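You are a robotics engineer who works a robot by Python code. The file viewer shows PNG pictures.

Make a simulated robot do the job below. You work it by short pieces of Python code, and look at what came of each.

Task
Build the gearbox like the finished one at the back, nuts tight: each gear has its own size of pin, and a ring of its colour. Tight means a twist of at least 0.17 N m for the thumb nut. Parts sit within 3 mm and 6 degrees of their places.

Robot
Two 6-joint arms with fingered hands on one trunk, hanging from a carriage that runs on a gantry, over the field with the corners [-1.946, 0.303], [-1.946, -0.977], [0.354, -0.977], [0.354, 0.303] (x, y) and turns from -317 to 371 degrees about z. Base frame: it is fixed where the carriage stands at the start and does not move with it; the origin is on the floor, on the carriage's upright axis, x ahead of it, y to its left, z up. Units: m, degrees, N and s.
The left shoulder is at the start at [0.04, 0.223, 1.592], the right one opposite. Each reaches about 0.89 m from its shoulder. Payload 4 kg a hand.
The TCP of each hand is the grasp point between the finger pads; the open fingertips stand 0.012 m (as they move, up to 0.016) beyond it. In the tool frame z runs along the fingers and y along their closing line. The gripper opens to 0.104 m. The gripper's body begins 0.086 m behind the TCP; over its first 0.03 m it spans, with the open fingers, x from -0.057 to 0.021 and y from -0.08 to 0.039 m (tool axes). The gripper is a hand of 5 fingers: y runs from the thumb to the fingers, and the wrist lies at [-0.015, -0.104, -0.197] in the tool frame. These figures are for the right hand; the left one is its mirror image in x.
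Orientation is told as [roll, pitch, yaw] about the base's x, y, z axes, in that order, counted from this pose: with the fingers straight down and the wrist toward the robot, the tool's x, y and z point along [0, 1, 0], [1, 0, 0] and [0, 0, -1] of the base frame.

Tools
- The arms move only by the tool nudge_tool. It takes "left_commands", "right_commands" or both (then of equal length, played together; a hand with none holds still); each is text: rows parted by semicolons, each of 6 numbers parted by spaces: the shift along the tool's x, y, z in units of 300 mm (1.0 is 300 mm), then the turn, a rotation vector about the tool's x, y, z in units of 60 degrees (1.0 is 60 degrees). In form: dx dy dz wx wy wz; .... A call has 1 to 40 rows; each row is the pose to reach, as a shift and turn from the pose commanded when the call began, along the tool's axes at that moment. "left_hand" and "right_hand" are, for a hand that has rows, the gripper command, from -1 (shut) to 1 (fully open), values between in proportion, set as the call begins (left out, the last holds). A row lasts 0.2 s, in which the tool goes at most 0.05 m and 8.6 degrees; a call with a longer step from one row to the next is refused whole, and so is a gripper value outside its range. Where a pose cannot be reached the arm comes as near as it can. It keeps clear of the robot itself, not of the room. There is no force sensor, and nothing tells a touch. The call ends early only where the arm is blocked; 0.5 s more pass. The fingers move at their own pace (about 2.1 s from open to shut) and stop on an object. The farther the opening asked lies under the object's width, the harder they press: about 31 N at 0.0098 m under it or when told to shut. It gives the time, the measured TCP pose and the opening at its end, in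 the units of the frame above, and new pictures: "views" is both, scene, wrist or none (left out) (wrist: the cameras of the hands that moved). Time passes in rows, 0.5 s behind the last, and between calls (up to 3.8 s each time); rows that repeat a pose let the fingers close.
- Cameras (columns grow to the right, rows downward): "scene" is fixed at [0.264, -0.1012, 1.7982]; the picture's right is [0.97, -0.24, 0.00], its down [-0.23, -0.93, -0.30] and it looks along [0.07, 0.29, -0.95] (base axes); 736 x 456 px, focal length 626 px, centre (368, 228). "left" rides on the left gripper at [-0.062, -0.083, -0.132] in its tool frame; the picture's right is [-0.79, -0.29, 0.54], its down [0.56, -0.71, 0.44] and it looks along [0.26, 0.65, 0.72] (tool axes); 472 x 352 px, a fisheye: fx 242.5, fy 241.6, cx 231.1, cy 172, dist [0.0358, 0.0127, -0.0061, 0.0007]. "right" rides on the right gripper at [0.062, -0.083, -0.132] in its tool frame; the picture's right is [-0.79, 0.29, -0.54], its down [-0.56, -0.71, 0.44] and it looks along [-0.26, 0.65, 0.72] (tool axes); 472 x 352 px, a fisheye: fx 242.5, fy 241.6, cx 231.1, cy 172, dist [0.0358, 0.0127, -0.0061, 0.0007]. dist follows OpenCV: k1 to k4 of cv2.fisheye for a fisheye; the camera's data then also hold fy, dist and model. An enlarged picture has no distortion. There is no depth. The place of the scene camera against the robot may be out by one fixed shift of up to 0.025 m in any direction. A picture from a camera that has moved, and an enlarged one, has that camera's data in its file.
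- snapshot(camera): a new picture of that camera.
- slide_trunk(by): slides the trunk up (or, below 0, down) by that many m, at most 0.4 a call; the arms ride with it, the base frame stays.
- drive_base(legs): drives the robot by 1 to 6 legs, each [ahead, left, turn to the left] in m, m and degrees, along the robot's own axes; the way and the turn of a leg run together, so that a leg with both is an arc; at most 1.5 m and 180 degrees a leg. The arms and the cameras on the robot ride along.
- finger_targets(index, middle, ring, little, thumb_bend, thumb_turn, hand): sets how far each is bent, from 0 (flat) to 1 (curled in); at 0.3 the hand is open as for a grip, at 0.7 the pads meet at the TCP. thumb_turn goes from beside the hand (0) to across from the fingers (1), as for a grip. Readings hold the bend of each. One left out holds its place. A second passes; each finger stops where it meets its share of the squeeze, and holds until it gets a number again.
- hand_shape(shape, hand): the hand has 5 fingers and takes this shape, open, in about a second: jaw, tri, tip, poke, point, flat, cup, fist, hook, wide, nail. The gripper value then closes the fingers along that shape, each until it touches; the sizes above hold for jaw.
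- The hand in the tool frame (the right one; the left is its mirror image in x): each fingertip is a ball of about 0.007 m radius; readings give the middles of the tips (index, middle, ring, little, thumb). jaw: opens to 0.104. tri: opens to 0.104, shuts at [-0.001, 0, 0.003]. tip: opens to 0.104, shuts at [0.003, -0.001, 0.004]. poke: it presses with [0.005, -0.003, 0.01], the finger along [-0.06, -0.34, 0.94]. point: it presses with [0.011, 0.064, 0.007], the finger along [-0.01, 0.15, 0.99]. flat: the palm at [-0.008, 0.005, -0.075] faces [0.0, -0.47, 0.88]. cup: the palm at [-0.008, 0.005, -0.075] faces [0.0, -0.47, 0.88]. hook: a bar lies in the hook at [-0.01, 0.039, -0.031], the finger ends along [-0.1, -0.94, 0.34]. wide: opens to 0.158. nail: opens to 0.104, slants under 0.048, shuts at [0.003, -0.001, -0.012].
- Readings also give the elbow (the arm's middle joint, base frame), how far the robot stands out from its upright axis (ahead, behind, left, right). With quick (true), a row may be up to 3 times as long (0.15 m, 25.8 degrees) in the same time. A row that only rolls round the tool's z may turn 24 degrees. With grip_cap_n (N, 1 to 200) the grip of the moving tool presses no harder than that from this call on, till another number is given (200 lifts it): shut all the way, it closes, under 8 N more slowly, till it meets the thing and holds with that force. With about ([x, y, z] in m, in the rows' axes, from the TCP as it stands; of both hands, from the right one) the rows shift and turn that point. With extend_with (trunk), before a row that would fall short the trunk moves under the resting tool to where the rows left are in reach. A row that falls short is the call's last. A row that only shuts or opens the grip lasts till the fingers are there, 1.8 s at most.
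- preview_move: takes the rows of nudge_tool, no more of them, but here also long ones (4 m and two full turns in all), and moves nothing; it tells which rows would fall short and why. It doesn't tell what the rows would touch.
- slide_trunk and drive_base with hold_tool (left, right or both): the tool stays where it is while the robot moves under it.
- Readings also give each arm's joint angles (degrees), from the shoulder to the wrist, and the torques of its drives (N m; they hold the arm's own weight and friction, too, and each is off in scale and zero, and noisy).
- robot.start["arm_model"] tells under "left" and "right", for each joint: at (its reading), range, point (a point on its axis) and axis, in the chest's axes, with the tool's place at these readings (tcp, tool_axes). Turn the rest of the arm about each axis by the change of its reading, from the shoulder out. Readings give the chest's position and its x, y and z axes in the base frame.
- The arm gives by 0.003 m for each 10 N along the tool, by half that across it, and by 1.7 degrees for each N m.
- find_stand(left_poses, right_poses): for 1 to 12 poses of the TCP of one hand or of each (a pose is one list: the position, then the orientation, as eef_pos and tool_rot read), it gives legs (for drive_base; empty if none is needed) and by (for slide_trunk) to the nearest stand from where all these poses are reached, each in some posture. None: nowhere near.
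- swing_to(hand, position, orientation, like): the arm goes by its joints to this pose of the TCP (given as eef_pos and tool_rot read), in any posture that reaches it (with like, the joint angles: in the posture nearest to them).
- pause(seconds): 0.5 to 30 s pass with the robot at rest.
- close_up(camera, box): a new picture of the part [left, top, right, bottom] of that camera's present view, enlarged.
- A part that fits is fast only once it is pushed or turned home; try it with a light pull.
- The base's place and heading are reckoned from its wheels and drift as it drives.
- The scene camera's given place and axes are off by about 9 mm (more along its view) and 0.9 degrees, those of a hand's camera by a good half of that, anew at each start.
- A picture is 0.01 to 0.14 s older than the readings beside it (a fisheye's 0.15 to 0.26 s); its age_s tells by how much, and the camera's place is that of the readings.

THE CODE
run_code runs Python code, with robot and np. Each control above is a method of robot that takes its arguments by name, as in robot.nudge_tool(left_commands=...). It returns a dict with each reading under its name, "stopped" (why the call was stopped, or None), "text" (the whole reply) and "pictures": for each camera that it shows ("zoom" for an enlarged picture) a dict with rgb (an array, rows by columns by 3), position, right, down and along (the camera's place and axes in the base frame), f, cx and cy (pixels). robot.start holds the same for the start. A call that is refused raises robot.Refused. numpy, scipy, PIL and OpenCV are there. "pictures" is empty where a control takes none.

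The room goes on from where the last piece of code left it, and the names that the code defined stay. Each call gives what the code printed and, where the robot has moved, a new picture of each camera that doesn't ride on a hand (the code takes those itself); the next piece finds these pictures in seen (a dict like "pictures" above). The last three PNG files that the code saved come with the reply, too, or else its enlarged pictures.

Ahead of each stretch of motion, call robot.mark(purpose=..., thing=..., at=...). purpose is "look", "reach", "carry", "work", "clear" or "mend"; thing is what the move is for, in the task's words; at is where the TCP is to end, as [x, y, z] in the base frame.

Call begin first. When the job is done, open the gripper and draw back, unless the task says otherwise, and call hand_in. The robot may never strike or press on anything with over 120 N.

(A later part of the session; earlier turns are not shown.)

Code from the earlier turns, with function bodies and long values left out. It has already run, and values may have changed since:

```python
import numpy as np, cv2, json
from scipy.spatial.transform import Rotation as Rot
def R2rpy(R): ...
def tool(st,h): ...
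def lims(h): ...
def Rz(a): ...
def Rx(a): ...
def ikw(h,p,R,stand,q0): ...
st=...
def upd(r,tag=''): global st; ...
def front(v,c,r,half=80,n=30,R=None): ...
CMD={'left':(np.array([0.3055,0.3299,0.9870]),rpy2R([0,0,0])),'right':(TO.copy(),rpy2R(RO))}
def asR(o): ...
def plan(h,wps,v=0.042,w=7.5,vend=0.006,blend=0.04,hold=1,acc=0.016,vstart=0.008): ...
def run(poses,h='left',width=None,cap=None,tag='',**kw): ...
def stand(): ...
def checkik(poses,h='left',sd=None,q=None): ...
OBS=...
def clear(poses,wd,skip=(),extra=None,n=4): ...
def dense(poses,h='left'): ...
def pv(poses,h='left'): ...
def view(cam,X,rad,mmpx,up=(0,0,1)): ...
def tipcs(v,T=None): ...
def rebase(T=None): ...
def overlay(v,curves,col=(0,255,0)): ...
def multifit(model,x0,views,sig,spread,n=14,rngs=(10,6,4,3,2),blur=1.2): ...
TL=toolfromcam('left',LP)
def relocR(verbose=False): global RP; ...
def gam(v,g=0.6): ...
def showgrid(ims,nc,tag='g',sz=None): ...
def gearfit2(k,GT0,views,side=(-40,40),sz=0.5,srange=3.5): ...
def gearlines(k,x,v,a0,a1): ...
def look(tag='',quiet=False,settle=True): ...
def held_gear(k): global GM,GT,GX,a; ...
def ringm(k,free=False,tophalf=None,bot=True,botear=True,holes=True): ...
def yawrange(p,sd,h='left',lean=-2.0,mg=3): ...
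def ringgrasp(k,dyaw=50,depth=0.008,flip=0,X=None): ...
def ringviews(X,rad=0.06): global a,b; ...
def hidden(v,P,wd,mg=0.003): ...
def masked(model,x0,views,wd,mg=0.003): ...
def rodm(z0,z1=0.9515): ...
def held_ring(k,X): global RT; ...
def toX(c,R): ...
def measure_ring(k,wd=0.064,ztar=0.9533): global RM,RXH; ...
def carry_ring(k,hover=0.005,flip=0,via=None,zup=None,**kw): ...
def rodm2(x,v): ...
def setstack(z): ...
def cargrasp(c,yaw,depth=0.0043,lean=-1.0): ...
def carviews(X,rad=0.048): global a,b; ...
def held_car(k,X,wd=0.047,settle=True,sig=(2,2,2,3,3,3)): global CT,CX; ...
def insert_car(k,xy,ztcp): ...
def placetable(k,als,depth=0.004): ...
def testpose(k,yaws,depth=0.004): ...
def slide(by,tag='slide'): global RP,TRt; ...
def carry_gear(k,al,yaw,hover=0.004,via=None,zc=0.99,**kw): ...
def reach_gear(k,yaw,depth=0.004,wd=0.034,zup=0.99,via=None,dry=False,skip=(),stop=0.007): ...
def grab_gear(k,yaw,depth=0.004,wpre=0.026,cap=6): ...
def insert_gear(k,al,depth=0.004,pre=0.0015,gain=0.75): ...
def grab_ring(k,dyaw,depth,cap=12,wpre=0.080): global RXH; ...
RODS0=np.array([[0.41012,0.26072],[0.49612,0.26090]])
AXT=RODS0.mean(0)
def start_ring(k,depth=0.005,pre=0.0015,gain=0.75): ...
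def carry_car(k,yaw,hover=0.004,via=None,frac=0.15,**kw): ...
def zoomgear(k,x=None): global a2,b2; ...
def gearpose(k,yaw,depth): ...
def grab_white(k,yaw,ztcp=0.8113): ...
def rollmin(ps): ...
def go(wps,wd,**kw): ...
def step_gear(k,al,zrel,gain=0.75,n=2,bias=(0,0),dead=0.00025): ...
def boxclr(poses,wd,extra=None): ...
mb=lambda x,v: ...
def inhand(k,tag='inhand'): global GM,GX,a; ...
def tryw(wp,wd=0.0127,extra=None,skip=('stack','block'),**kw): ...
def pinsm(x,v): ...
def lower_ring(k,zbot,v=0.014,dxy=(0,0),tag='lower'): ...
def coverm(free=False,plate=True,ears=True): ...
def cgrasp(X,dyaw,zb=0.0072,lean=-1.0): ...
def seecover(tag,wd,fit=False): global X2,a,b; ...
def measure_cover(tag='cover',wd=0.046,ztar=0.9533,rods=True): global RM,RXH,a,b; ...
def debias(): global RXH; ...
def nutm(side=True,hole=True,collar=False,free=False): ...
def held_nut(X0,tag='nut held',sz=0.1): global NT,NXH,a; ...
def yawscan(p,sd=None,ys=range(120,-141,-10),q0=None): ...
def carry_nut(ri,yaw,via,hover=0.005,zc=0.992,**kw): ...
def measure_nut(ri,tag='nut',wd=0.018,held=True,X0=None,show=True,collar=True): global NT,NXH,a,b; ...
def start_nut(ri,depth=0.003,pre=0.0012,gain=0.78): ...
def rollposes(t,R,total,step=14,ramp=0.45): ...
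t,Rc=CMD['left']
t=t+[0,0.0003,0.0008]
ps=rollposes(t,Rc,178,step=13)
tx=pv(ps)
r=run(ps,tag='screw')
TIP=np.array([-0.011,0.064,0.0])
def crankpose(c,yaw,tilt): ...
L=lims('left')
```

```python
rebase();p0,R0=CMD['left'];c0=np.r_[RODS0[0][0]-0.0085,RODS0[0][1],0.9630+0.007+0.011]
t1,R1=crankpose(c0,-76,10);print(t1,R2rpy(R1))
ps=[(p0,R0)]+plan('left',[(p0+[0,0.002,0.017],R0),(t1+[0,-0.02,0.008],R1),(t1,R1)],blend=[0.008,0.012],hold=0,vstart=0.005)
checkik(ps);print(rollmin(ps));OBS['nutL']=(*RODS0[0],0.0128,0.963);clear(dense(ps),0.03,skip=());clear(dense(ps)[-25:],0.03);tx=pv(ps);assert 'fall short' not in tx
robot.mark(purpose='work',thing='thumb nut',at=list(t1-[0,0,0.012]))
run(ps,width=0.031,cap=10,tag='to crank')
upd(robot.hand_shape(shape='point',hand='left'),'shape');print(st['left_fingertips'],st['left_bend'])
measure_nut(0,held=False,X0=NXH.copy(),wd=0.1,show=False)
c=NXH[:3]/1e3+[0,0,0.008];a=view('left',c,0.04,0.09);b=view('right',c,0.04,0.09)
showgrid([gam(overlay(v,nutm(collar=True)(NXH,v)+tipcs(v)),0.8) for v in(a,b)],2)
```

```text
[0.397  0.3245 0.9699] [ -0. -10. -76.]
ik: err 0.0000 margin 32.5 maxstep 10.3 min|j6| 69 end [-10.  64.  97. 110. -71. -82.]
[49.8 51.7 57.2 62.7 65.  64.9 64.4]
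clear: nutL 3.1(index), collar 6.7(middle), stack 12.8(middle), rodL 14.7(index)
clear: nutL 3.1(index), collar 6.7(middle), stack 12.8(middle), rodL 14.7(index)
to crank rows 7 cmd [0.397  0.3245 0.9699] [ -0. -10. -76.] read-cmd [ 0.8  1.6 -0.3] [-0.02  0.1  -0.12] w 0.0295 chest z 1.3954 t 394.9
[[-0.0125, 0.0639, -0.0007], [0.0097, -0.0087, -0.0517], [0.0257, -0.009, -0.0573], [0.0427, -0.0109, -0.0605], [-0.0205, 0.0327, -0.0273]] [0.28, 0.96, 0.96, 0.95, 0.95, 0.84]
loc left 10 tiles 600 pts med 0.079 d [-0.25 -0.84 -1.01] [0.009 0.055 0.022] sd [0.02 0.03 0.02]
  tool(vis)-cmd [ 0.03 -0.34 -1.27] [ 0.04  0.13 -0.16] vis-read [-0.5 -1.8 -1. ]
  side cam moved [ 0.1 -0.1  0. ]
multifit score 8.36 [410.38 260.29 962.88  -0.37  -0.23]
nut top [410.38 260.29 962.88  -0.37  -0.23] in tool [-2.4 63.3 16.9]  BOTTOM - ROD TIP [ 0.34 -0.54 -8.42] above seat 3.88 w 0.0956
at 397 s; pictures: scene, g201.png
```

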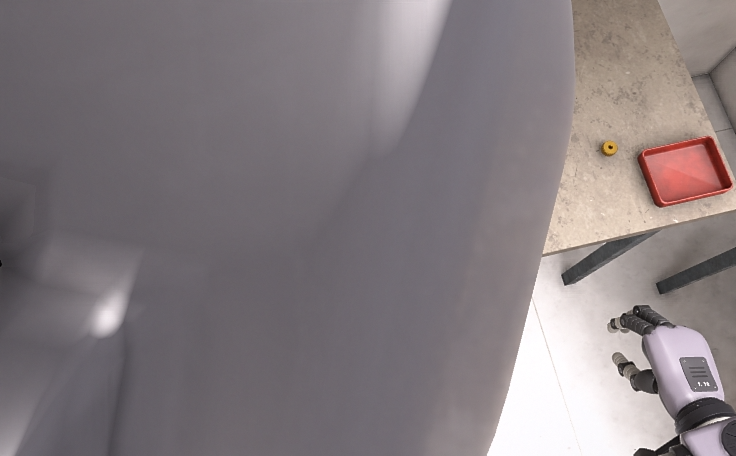

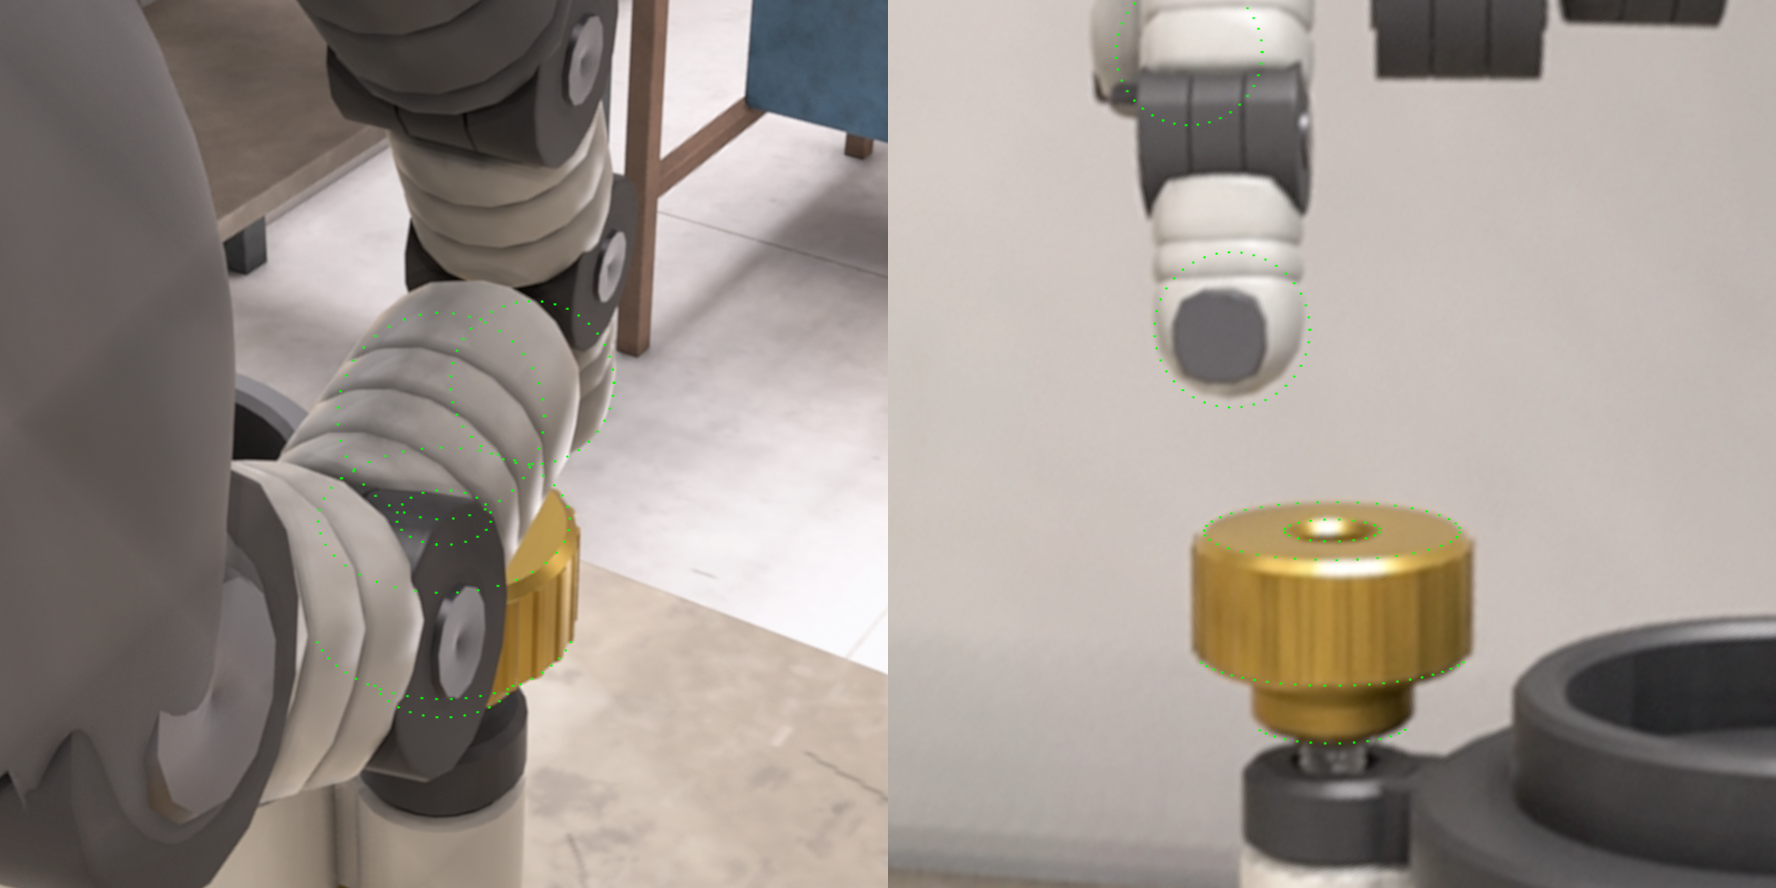

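```python
def nutz(ri,z0,tag='nutz',dolook=True,show=True):
    global b,a
    if dolook: look(tag,quiet=True)
    relocR();c=np.r_[RODS0[ri],z0/1e3];b=view('right',c-[0,0,0.006],0.026,0.06)
    def m(x,v):
        c=x[:3]/1e3;z=np.array([0,0,1.]);return [front(v,c-z*0.0112,0.01255,70,30),front(v,c-z*0.018,0.007,65,20),front(v,c,0.01155,75,24)]
    x=multifit(m,np.r_[c*1e3],[b],[.3,.02,2],[.1,.01,.6],n=8,rngs=(10,6,4,3,2))
    print('  nut top z %.2f above seat %.2f'%(x[2],x[2]-959.0),'tip',((TL[0]+TL[1]@st['left_fingertips'][0]-c)*1e3).round(1))
    if show: showgrid([gam(overlay(b,m(x,b)+tipcs(b)),0.8)],1)
    return x[2]
ZN={0:nutz(0,962.9,dolook=False,show=False)}
def crankposes(ri,ztop,turns,a0=180,r=0.0092,press=0.0016,per=10,drop=0.0008,lead=2,R=None):
    Rc=CMD['left'][1] if R is None else R;tip=np.array(TIPR);n=int(round(turns*per))
    P=lambda an,z:(np.r_[np.array(RODS0[ri])+r*np.array([np.cos(np.radians(an)),np.sin(np.radians(an))]),z]-Rc@tip,Rc)
    z0=ztop/1e3+0.0063-press;ps=[]
    if lead:
        t0=CMD['left'][0];t1=P(a0,z0)[0];ps=[(t0+(t1-t0)*u,Rc) for u in (0.6,0.9,1.0)]
    return ps+[P(a0-360*(i+1)/per,z0-drop*(i+1)/per) for i in range(n)]
TIPR=st['left_fingertips'][0];print(TIPR)
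# cmd frame vs seen pose differ only by the dead band here, so no rebase
ps=crankposes(0,ZN[0],2);checkik(ps);print(pv(ps))
r=run(ps,tag='crank');print(r['stopped'],r['left_fingertips'][0])
z1=nutz(0,ZN[0]-1.2);print('descent',ZN[0]-z1);ZN[0]=z1
```

```text
side cam moved [0. 0. 0.]
multifit score 4.99 [410.27 260.72 962.89]
  nut top z 962.89 above seat 3.89 tip [-9.2  0.1 17.9]
[-0.0114, 0.0636, -0.0012]
ik: err 0.0001 margin 37.3 maxstep 1.9 min|j6| 72 end [ -9.  61.  95. 107. -73. -83.]
every row is in reach
crank rows 23 cmd [0.3969 0.324  0.9538] [ -0. -10. -76.] read-cmd [ 1.2 -1.3  1.6] [-0.12  0.07 -0.02] w 0.0002 chest z 1.3954 t 402.1
None [-0.0119, 0.0665, -0.0011]
  tool(vis)-cmd [ 0.84 -1.67  0.83] [-0.16  0.11 -0.1 ] vis-read [-0.5  0.1 -1. ]
  side cam moved [0.1 0.  0.2]
multifit score 5.23 [410.13 260.73 962.85]
  nut top z 962.85 above seat 3.85 tip [-8.8 -3.6  5.4]
descent 0.03674939343352435
at 403 s; pictures: scene, g202.png
```

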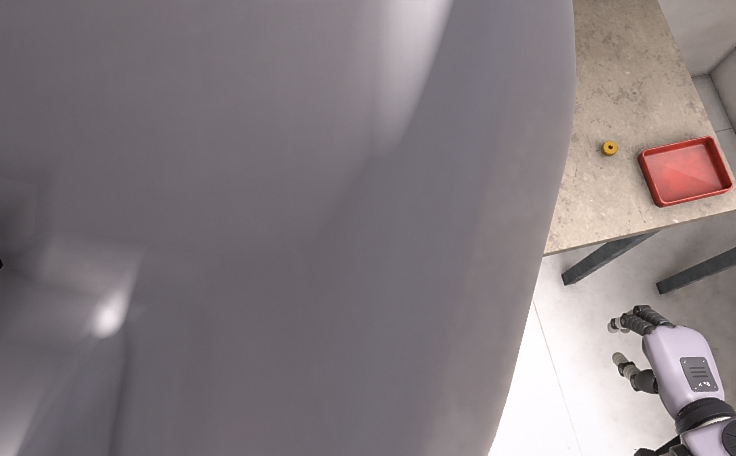

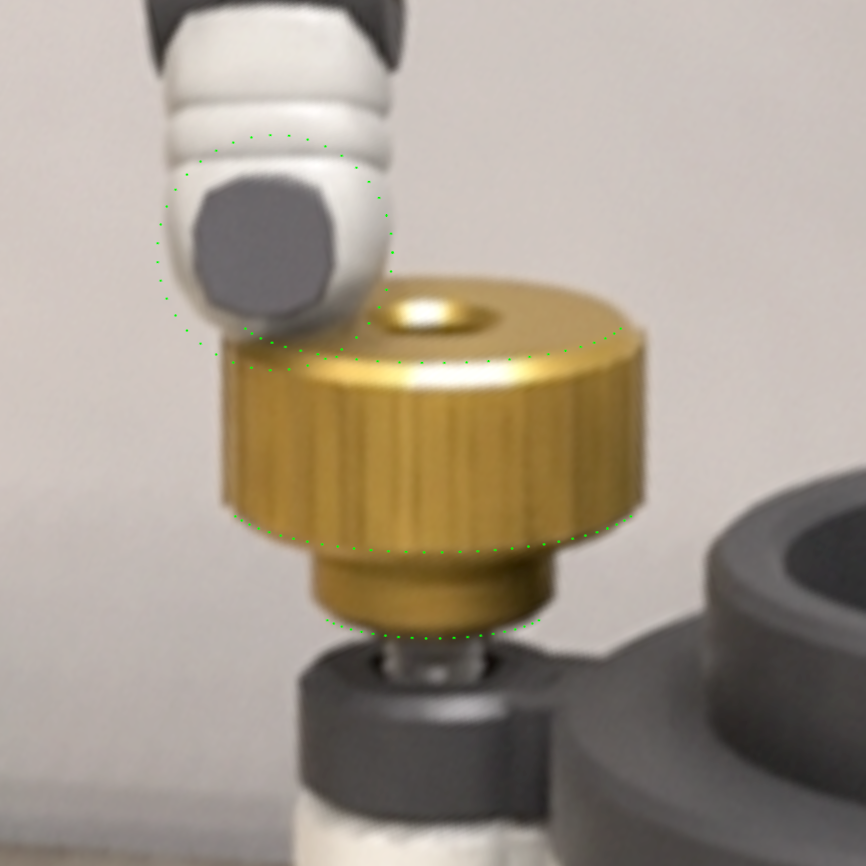

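```python
from PIL import Image
import glob,os
A=Image.open([f for f in glob.glob('/workdir/runs/start0/**/g201.png',recursive=True)+glob.glob('g201.png')][0]);B=Image.open([f for f in glob.glob('/workdir/runs/start0/**/g202.png',recursive=True)+glob.glob('g202.png')][0])
print(A.size,B.size)
a_=A.crop((1333-155,540,1333+155,700)).resize((1240,640),Image.BICUBIC);b_=B.crop((434-232,330,434+233,570)).resize((1240,640),Image.BICUBIC)
def enh(im):
    x=np.array(im.convert('RGB')).astype(float);g=cv2.GaussianBlur(x,(0,0),40);return np.clip(128+(x-g)*5,0,255).astype(np.uint8)
showgrid([enh(a_),enh(b_)],1)
```

```text
(1776, 888) (866, 866)
at 403 s; pictures: g203.png
```

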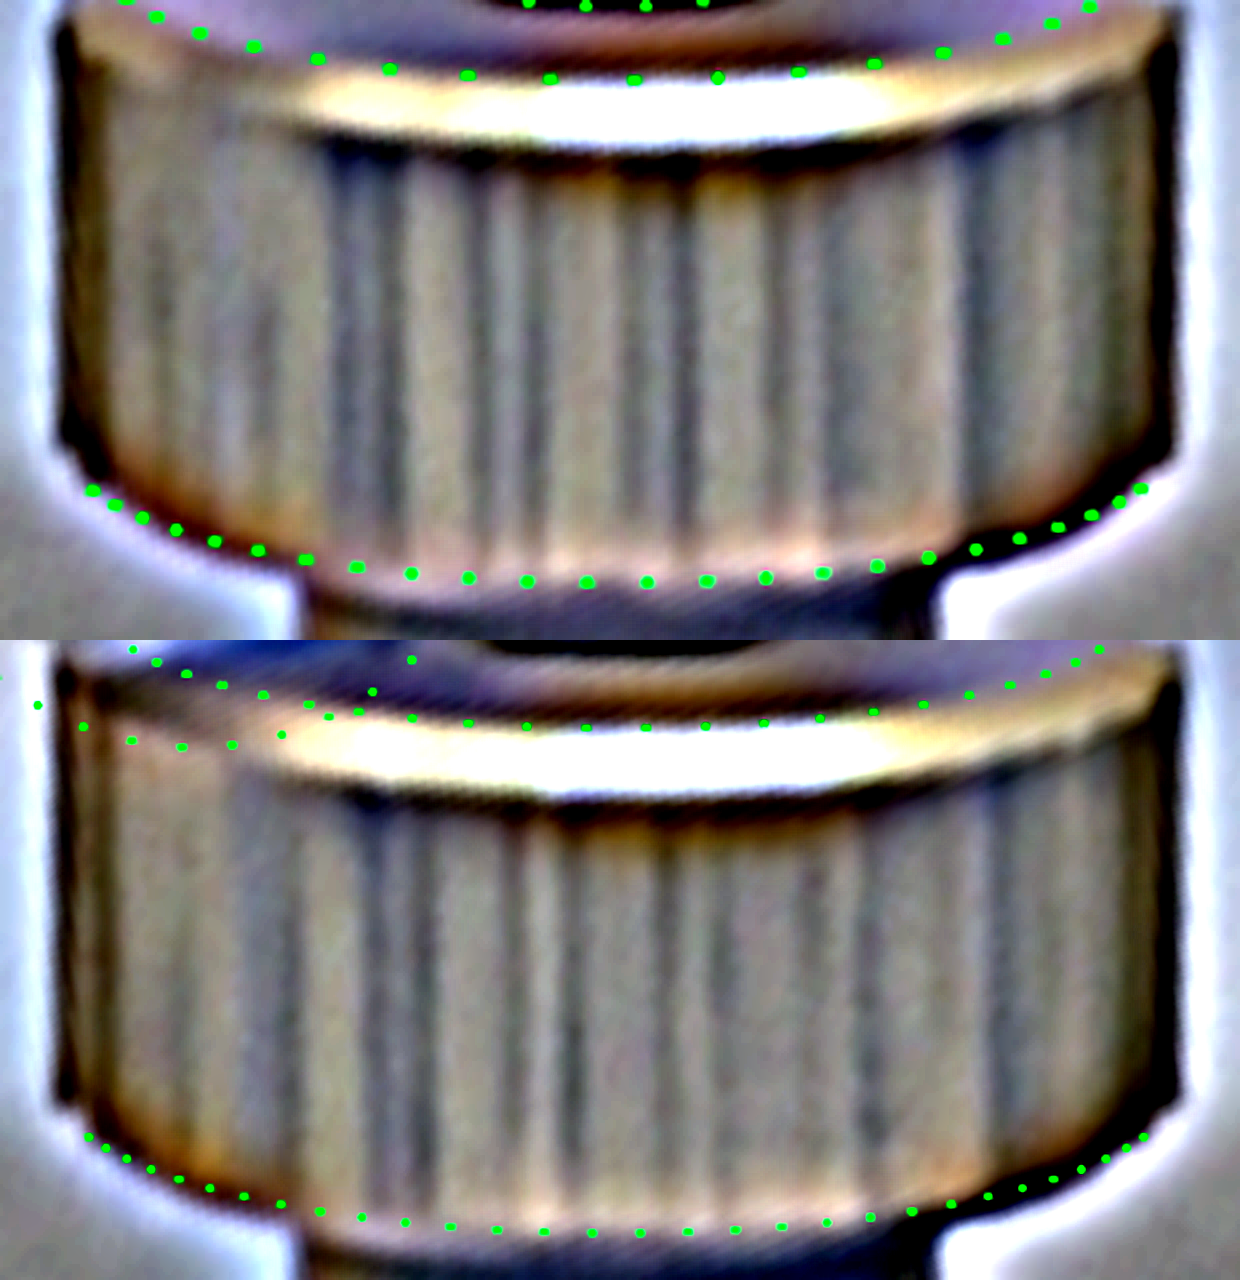

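```python
TIPR=[-0.0114,0.0650,-0.0012]
ps=crankposes(0,ZN[0],1,press=0.005,per=12,r=0.0095,lead=0);t0=CMD['left'][0]
ps=[(np.r_[p_[:2],t0[2]+(p_[2]-t0[2])*min(1,(i+1)/2)],R_) for i,(p_,R_) in enumerate(ps)]
r=run(ps,cap=30,tag='crank');print(r['stopped'],r['left_fingertips'][0])
z1=nutz(0,ZN[0]-0.4);print('descent',ZN[0]-z1);ZN[0]=z1
```

```text
crank rows 12 cmd [0.3962 0.3254 0.9509] [ -0. -10. -76.] read-cmd [3.7 0.8 2.1] [-0.44  0.09  0.26] w 0.0002 chest z 1.3954 t 405.5
None [-0.0125, 0.0658, -0.0009]
  tool(vis)-cmd [ 2.46 -1.08  1.87] [-0.47  0.01  0.2 ] vis-read [ 0.  -0.7 -1.1]
  side cam moved [0.5 0.1 0.2]
multifit score 5.33 [409.42 260.73 962.46]
  nut top z 962.46 above seat 3.46 tip [-7.1 -1.3  3.6]
descent 0.3977306590726357
at 406 s; pictures: scene, g204.png
```

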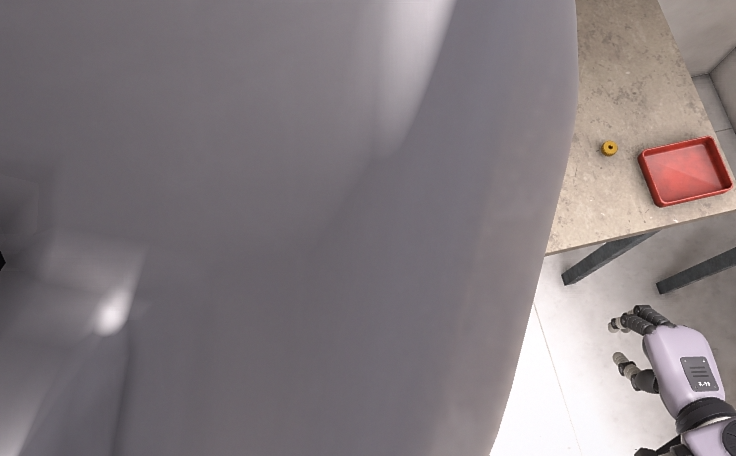

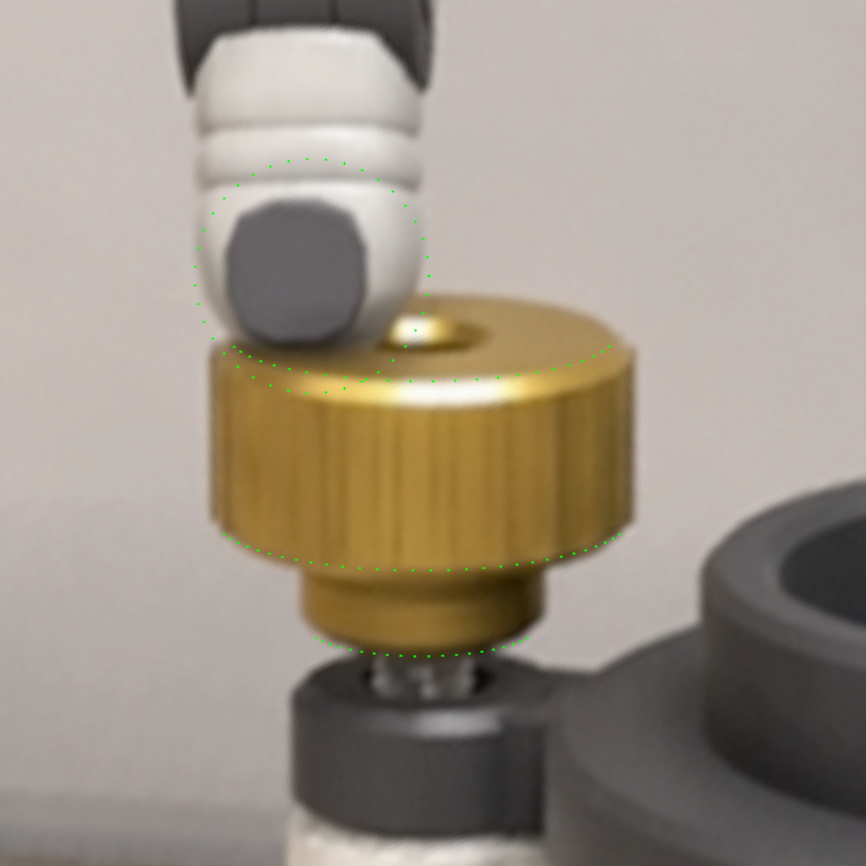

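```python
t,Rc=CMD['left'];robot.mark(purpose='work',thing='thumb nut',at=[*RODS0[0],0.9645])
run(plan('left',[(t+[0,0.002,0.024],Rc)],hold=0),cap=10,tag='up')
upd(robot.hand_shape(shape='tri',hand='left'),'shape')
z1=nutz(0,ZN[0]);ZN[0]=z1
for lean in (0,-3,-5):
    for y in (104,100,96,-96,-100,-104,-108):
        q,e=ikw('left',np.r_[RODS0[0],0.9635],asR(y)@Rx(lean),stand(),np.array([0,0 if y>0 else 45,105,-40 if y>0 else 80,-100,y*0.8]));print(lean,y,'%.4f'%e,q.round(0)[[1,4]],end=' | ')
    print()
```

```text
up rows 3 cmd [0.3962 0.3274 0.9749] [ -0. -10. -76.] read-cmd [ 0.8 -0.4  0.2] [ 0.17  0.14 -0.12] w 0.0002 chest z 1.3954 t 407.1
  tool(vis)-cmd [ 0.58 -1.15 -0.15] [ 0.01  0.14 -0.17] vis-read [-0.4 -0.7 -0.4]
  side cam moved [-0.6 -0.1 -0.3]
multifit score 5.08 [409.39 260.72 962.46]
  nut top z 962.46 above seat 3.46 tip [-9.8  6.2 19.8]
0 104 0.0000 [  -2. -112.] | 0 100 0.0000 [  -2. -110.] | 0 96 0.0000 [  -2. -107.] | 0 -96 0.0000 [ 43. -99.] | 0 -100 0.0000 [  42. -103.] | 0 -104 0.0000 [  40. -106.] | 0 -108 0.0000 [  39. -110.] | 
-3 104 0.0000 [  -3. -110.] | -3 100 0.0000 [  -3. -108.] | -3 96 0.0000 [  -3. -105.] | -3 -96 0.0000 [ 44. -98.] | -3 -100 0.0000 [  43. -102.] | -3 -104 0.0000 [  41. -106.] | -3 -108 0.0000 [  39. -110.] | 
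-5 104 0.0001 [  -4. -109.] | -5 100 0.0000 [  -4. -107.] | -5 96 0.0000 [  -4. -104.] | -5 -96 0.0001 [ 45. -98.] | -5 -100 0.0001 [  43. -102.] | -5 -104 0.0001 [  41. -106.] | -5 -108 0.0001 [  40. -110.] |
at 409 s; pictures: scene, g205.png
```

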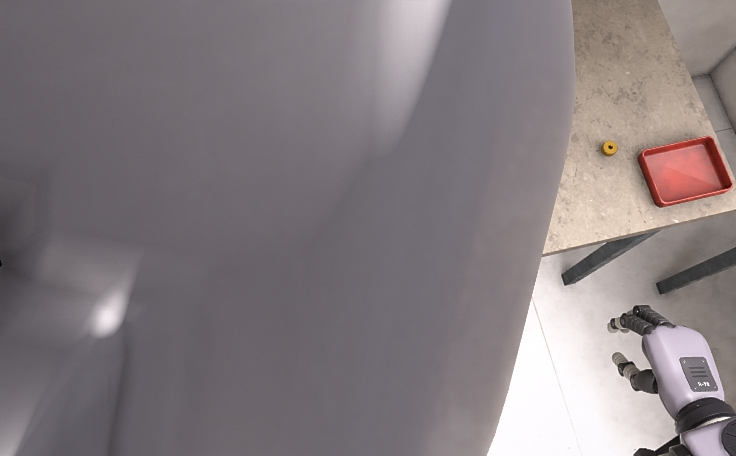

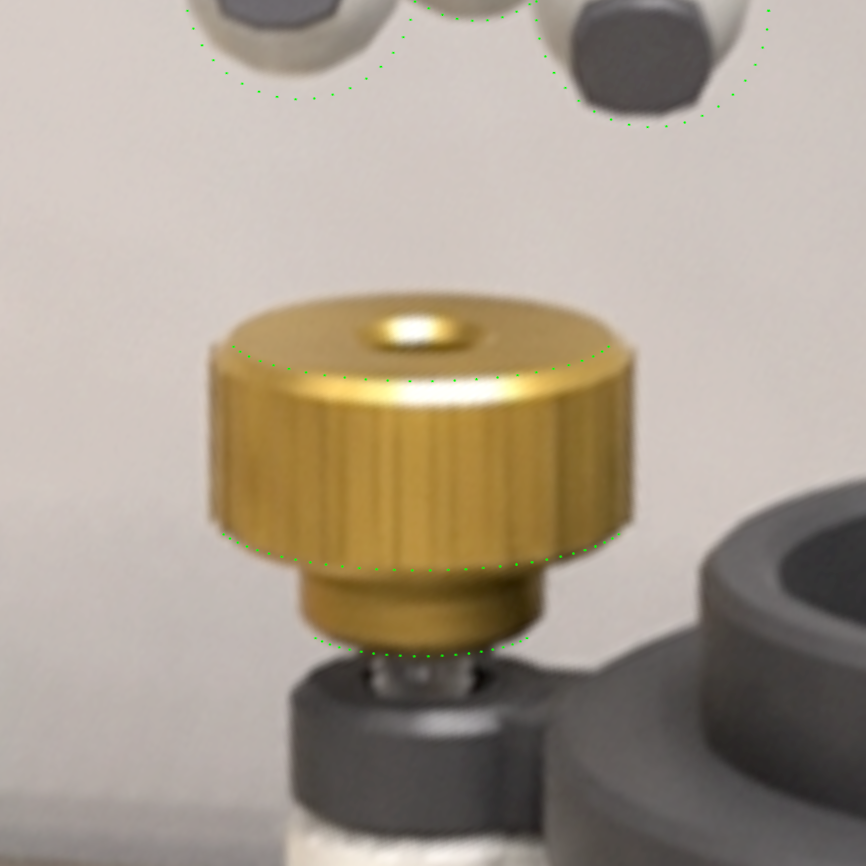

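```python
def boxlines(x0,x1,y0,y1,z0,z1):
    P=lambda a_,b_:np.linspace(a_,b_,25);c=[(x0,y0),(x1,y0),(x1,y1),(x0,y1)];o=[]
    for i in range(4):
        o.append(P((*c[i],z1),(*c[(i+1)%4],z1)));o.append(P((*c[i],z0),(*c[i],z1))[::4])
    o+=[P((*c[0],z0),(*c[1],z0)),P((*c[1],z0),(*c[2],z0))];return o
v=view('right',np.r_[AXT,0.875],(0.075,0.1),0.14)
cs=boxlines(0.403,0.503,0.211,0.311,0.8004,0.8075)+boxlines(0.418,0.488,0.226,0.296,0.8075,0.86)+rodm(0.942,0.9515)(np.zeros(3),v)+[front(v,np.r_[AXT,z_],0.035,85,50) for z_ in(0.8977,0.9169,0.933)]
v2=view('right',np.r_[RODS0[1],0.945],0.02,0.05);m=masked(rodm(0.942,0.9515),np.zeros(3),[v2],0.1)
showgrid([gam(overlay(v,cs),0.8),gam(overlay(v2,m(np.zeros(3),v2)),0.8)],2)
```

```text
at 409 s; pictures: g206.png
```

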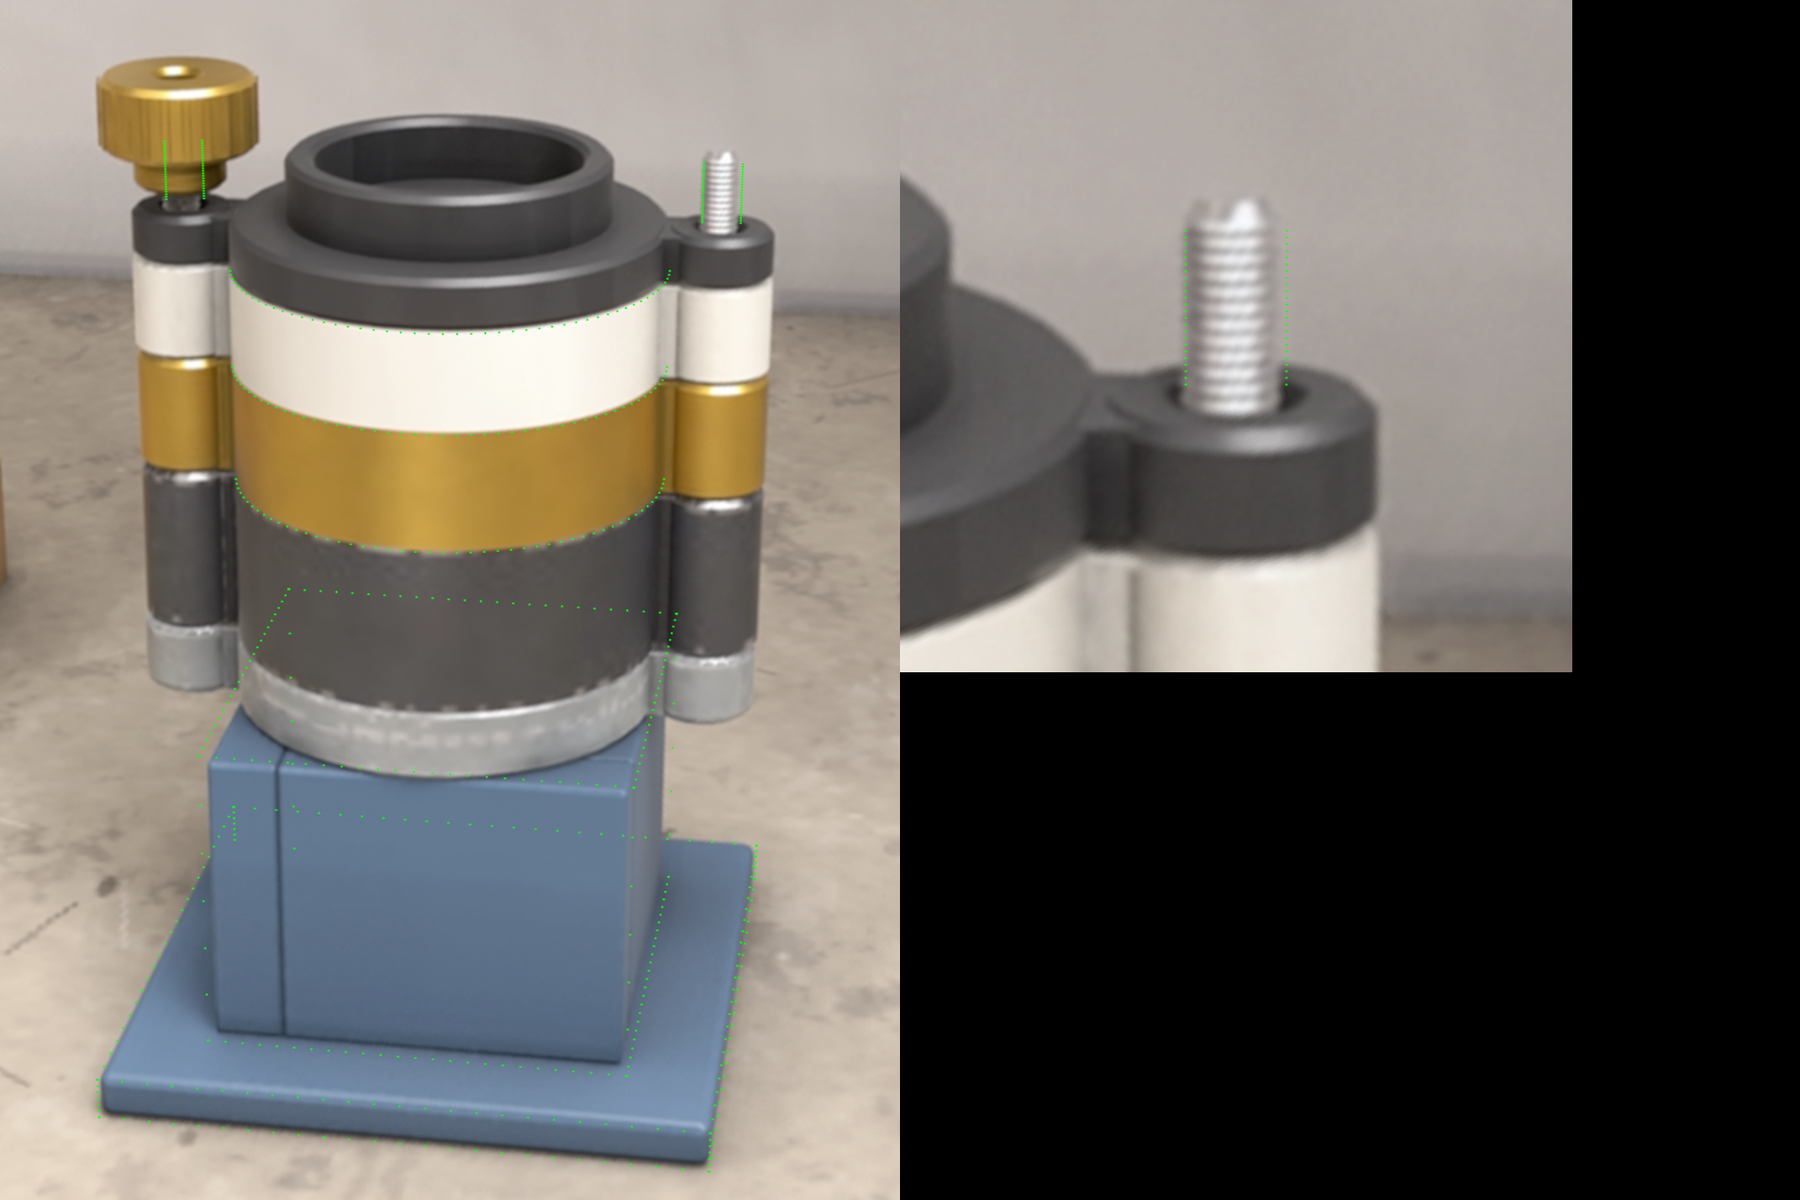

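```python
print([k_ for k_ in v.keys()] if isinstance(v,dict) else type(v))
def standimgs():
    return [cv2.cvtColor(overlay(view('right',np.array(p_),r_,0.12),[]),cv2.COLOR_RGB2GRAY).astype(np.float32) for p_,r_ in (((0.453,0.215,0.812),(0.058,0.016)),((0.453,0.25,0.905),(0.056,0.02)))]
SREF=standimgs()
def standshift():
    o=[]
    for A_,B_ in zip(SREF,standimgs()):
        h_,w_=min(A_.shape[0],B_.shape[0]),min(A_.shape[1],B_.shape[1]);M=np.eye(2,3,dtype=np.float32)
        try: cc,M=cv2.findTransformECC(A_[:h_,:w_],B_[:h_,:w_],M,cv2.MOTION_TRANSLATION,(3,60,1e-5),None,5)
        except cv2.error: M[:,2]=np.nan
        o.append((M[:,2]*0.12).round(2))
    print('  stand shift (mm, right/down): foot',o[0],'rings',o[1])
standshift()
LEANN=-4.0;CN=np.array([0.0003,-0.0005,0.003])   # point of the tool that rides on the nut's axis (level with the ball centres)
def nutpose(ri,yaw,zb,lean=None):
    R=asR(yaw)@Rx(LEANN if lean is None else lean);return np.r_[RODS0[ri],zb]-R@CN,R
ZBC=0.9597
g_,Rg=nutpose(0,102,ZBC);p0,R0=CMD['left'];print(g_)
def orbit(y0,y1,zb,ri=0,step=8.4,lean=None):
    n=int(np.ceil(abs(y1-y0)/step));return [nutpose(ri,y0+(y1-y0)*(i+1)/n,zb,lean) for i in range(n)]
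wp=[(np.r_[nutpose(0,-50,0.98)[0][:2]+[0,0.02],0.985],asR(-50)@Rx(-7)),nutpose(0,20,0.982),nutpose(0,88,0.975),(g_,Rg)]
ps=plan('left',wp,blend=[0.02,0.01,0.005],hold=0,w=8.2);print(len(ps),rollmin(ps));checkik(ps)
clear(dense(ps)[:40],0.104);clear(dense(ps)[30:],0.031)
```

```text
['position', 'right', 'down', 'along', 'f', 'cx', 'cy', 'W', 'H', 'rgb']
  stand shift (mm, right/down): foot [ 0. -0.] rings [0. 0.]
[0.4104 0.2611 0.9627]
25 [67.6 71.2 76.  80.3 92.2 88.8 74.9 65.9 57.1 48.  38.8 30.  22.2 15.7 10.2  5.7  2.3 -0.2 -2.  -3.2 -3.7 -3.8 -3.7 -3.6 -3.5]
ik: err 0.0024 margin 6.5 maxstep 66.7 min|j6| 3 end [   3.   -4.  103.  -47. -108.   86.]
clear: nutL 10.6(middle), rodL 21.5(index), collar 22.9(middle), stack 32.4(middle)
clear: nutL 3.8(thumb), stack 12.1(thumb), collar 12.6(thumb), rodL 14.2(thumb)
at 409 s; pictures: 4807_zoom.png, 4808_zoom.png, 4809_zoom.png
```

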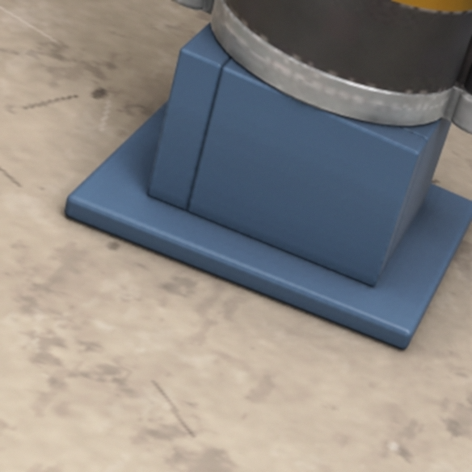

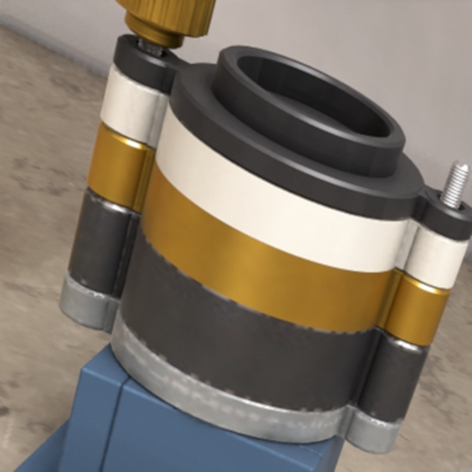

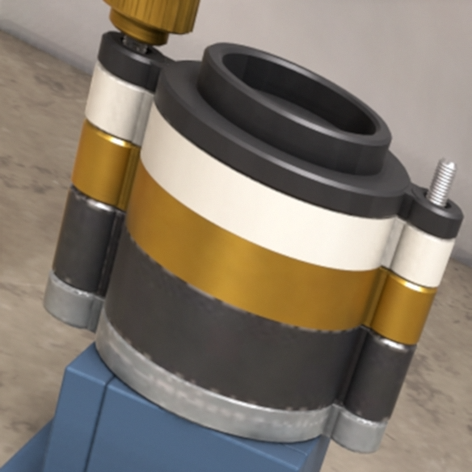

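```python
wp=[nutpose(0,-72,0.981,-3),nutpose(0,10,0.979),nutpose(0,88,0.974),(g_,Rg)]
ps=plan('left',wp,blend=[0.012,0.005,0.005],hold=0,w=8.3);print(len(ps),rollmin(ps));checkik(ps)
clear(dense(ps)[:30],0.104);clear(dense(ps)[30:],0.031);tx=pv(ps);print(tx)
```

```text
26 [65.6 62.7 60.3 64.  67.2 68.7 67.5 63.6 58.  51.3 44.  36.4 29.  21.9 15.6 10.2  5.9  2.4 -0.2 -2.  -3.1 -3.7 -3.8 -3.7 -3.6 -3.5]
ik: err 0.0001 margin 6.5 maxstep 15.2 min|j6| 36 end [   3.   -4.  103.  -47. -108.   86.]
clear: nutL 9.6(middle), rodL 20.6(index), collar 21.7(middle), stack 31.4(middle)
clear: nutL 3.8(thumb), stack 12.1(thumb), collar 12.6(thumb), rodL 14.2(thumb)
every row is in reach
at 409 s; pictures: scene
```

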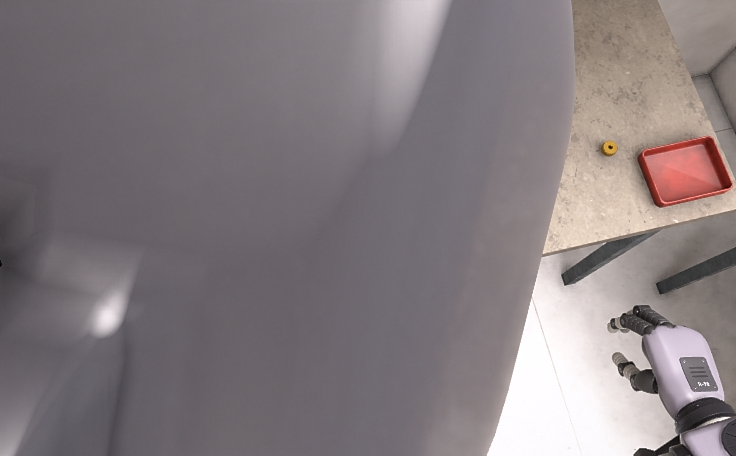

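```python
r=run(ps,width=0.031,cap=10,tag='wind');print(r['stopped'])
measure_nut(0,held=False,X0=np.r_[409.6,260.8,962.5,0,0],wd=0.031)
```

```text
wind rows 26 cmd [0.4104 0.2611 0.9627] [ -0.  -4. 102.] read-cmd [0.8 1.6 1.7] [ 0.12 -0.08 -0.51] w 0.0314 chest z 1.3926 t 414.0
None
loc left 11 tiles 670 pts med 0.081 d [-1.09  0.36 -0.58] [ 0.021 -0.062 -0.004] sd [0.02 0.02 0.02]
  tool(vis)-cmd [-0.76  1.54  0.1 ] [ 0.12 -0.13 -0.39] vis-read [-1.7 -0.1 -1.7]
  side cam moved [-0.  -0.  -0.1]
multifit score 10.77 [409.34 260.24 962.47  -0.66  -0.21]
nut top [409.34 260.24 962.47  -0.66  -0.21] in tool [ 0.7 -2.3  0.2]  BOTTOM - ROD TIP [-0.71 -0.68 -8.82] above seat 3.47 w 0.0314
at 415 s; pictures: scene, g207.png
```

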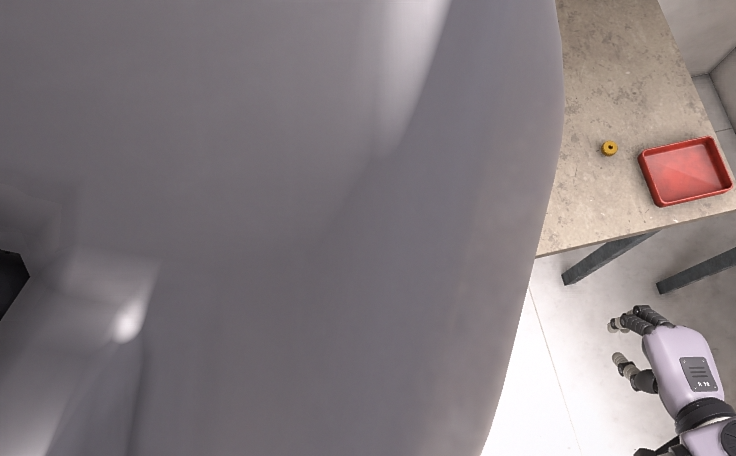

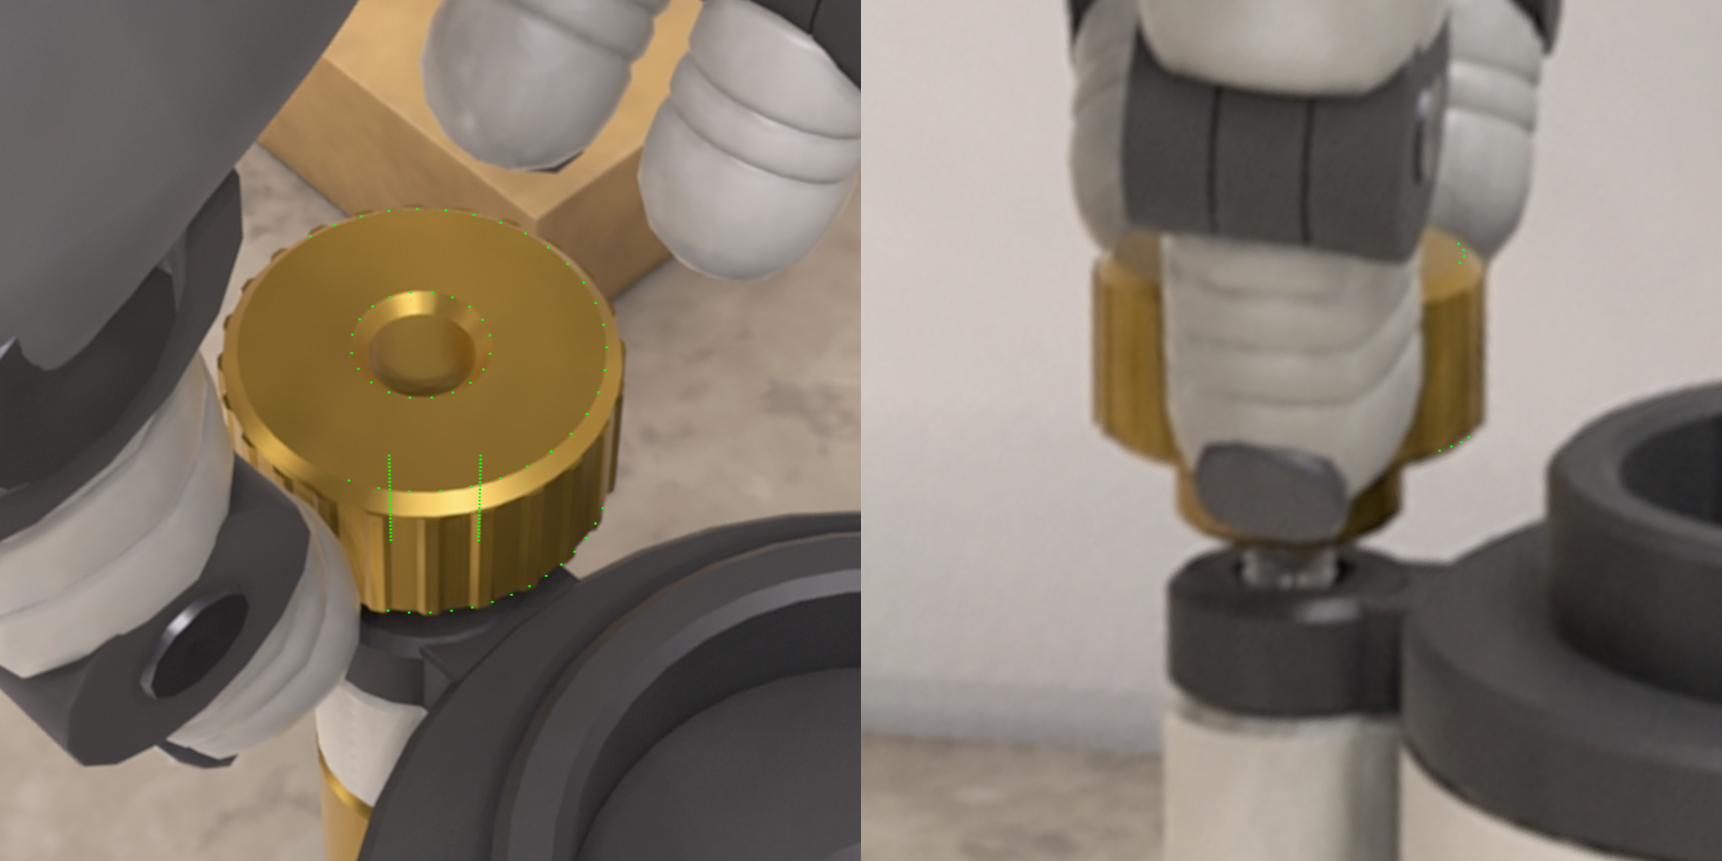

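```python
RODS0=[np.array([0.4095,0.2602]),np.array(RODS0[1])-[0.0003,0.0]]
def rollrun(ri,yaws,zbs,width=None,cap=None,tag='screw',lean=None,dxy=None):
    """rows about the upright axis of rod ri; the rotation vector is kept unwrapped"""
    t0,R0=CMD['left'];rows=[];prev=np.zeros(3);zbs=np.broadcast_to(zbs,len(yaws));big=False;pr=R0
    for y,zb in zip(yaws,zbs):
        t_,R_=nutpose(ri,y,zb,lean);rv=Rot.from_matrix(R0.T@R_).as_rotvec();n=np.linalg.norm(rv)
        if n>1e-6:
            alt=rv*(n-2*np.pi)/n
            if np.linalg.norm(alt-prev)<np.linalg.norm(rv-prev): rv=alt
        big|=np.degrees(Rot.from_matrix(pr.T@R_).magnitude())>8.5;pr=R_
        prev=rv;rows.append(' '.join('%.5f'%q for q in np.r_[R0.T@(t_-t0)/0.3,np.degrees(rv)/60]))
    txt='; '.join(rows);tx=robot.preview_move(left_commands=txt)['text']
    if 'fall short' in tx: print(tx[:400]);raise RuntimeError('refused')
    kw={}
    if width is not None: kw['left_hand']=float(np.clip(width/0.104*2-1,-1,1))
    if cap is not None: kw['grip_cap_n']=cap
    if big: kw['quick']=True
    r=robot.nudge_tool(left_commands=txt,**kw);upd(r,tag);CMD['left']=(t_,R_)
    tr,Rr=tool(st,'left');print(tag,'rows',len(rows),'read-cmd',((tr-t_)*1e3).round(1),np.degrees(Rot.from_matrix(Rr@R_.T).as_rotvec()).round(2),'w',st['left_gripper_width'],'chest',st['chest position'][2],'t',st['time'],r['stopped'])
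    if r['stopped']: raise RuntimeError(r['stopped'])
    return r
def ramp(y0,y1,step,lead=(1,3,6),tail=(6,2)):
    T=abs(y1-y0)-sum(lead)-sum(tail);n=max(1,int(np.ceil(T/step)));return y0+np.sign(y1-y0)*np.cumsum(list(lead)+[T/n]*n+list(tail))
rollrun(0,ramp(102,-104,14),ZBC,width=0.0,cap=8)
measure_nut(0,held=False,X0=np.r_[409.5,260.3,962.0,0,0]);standshift();showgrid([gam(overlay(v,[]),0.8) for v in(a,b)],2)
```

```text
screw rows 19 read-cmd [2.  0.7 0.1] [ 0.   0.  -0.3] w 0.0157 chest 1.3926 t 418.7 None
loc left 11 tiles 610 pts med 0.077 d [ 0.37 -1.24 -0.58] [ 0.055  0.029 -0.083] sd [0.02 0.03 0.02]
  tool(vis)-cmd [ 0.73 -1.12 -0.45] [ 0.06  0.11 -0.15] vis-read [-1.1 -2.  -0.5]
  side cam moved [-0.1  0.   0. ]
multifit score 11.75 [409.58 260.48 962.54   0.67   0.12]
nut top [409.58 260.48 962.54   0.67   0.12] in tool [-0.7 -1.5 -0.4]  BOTTOM - ROD TIP [ 0.05  0.49 -8.75] above seat 3.54 w 0.0158
  stand shift (mm, right/down): foot [-0.  0.] rings [-0.01  0.01]
at 419 s; pictures: scene, g208.png, g209.png
```

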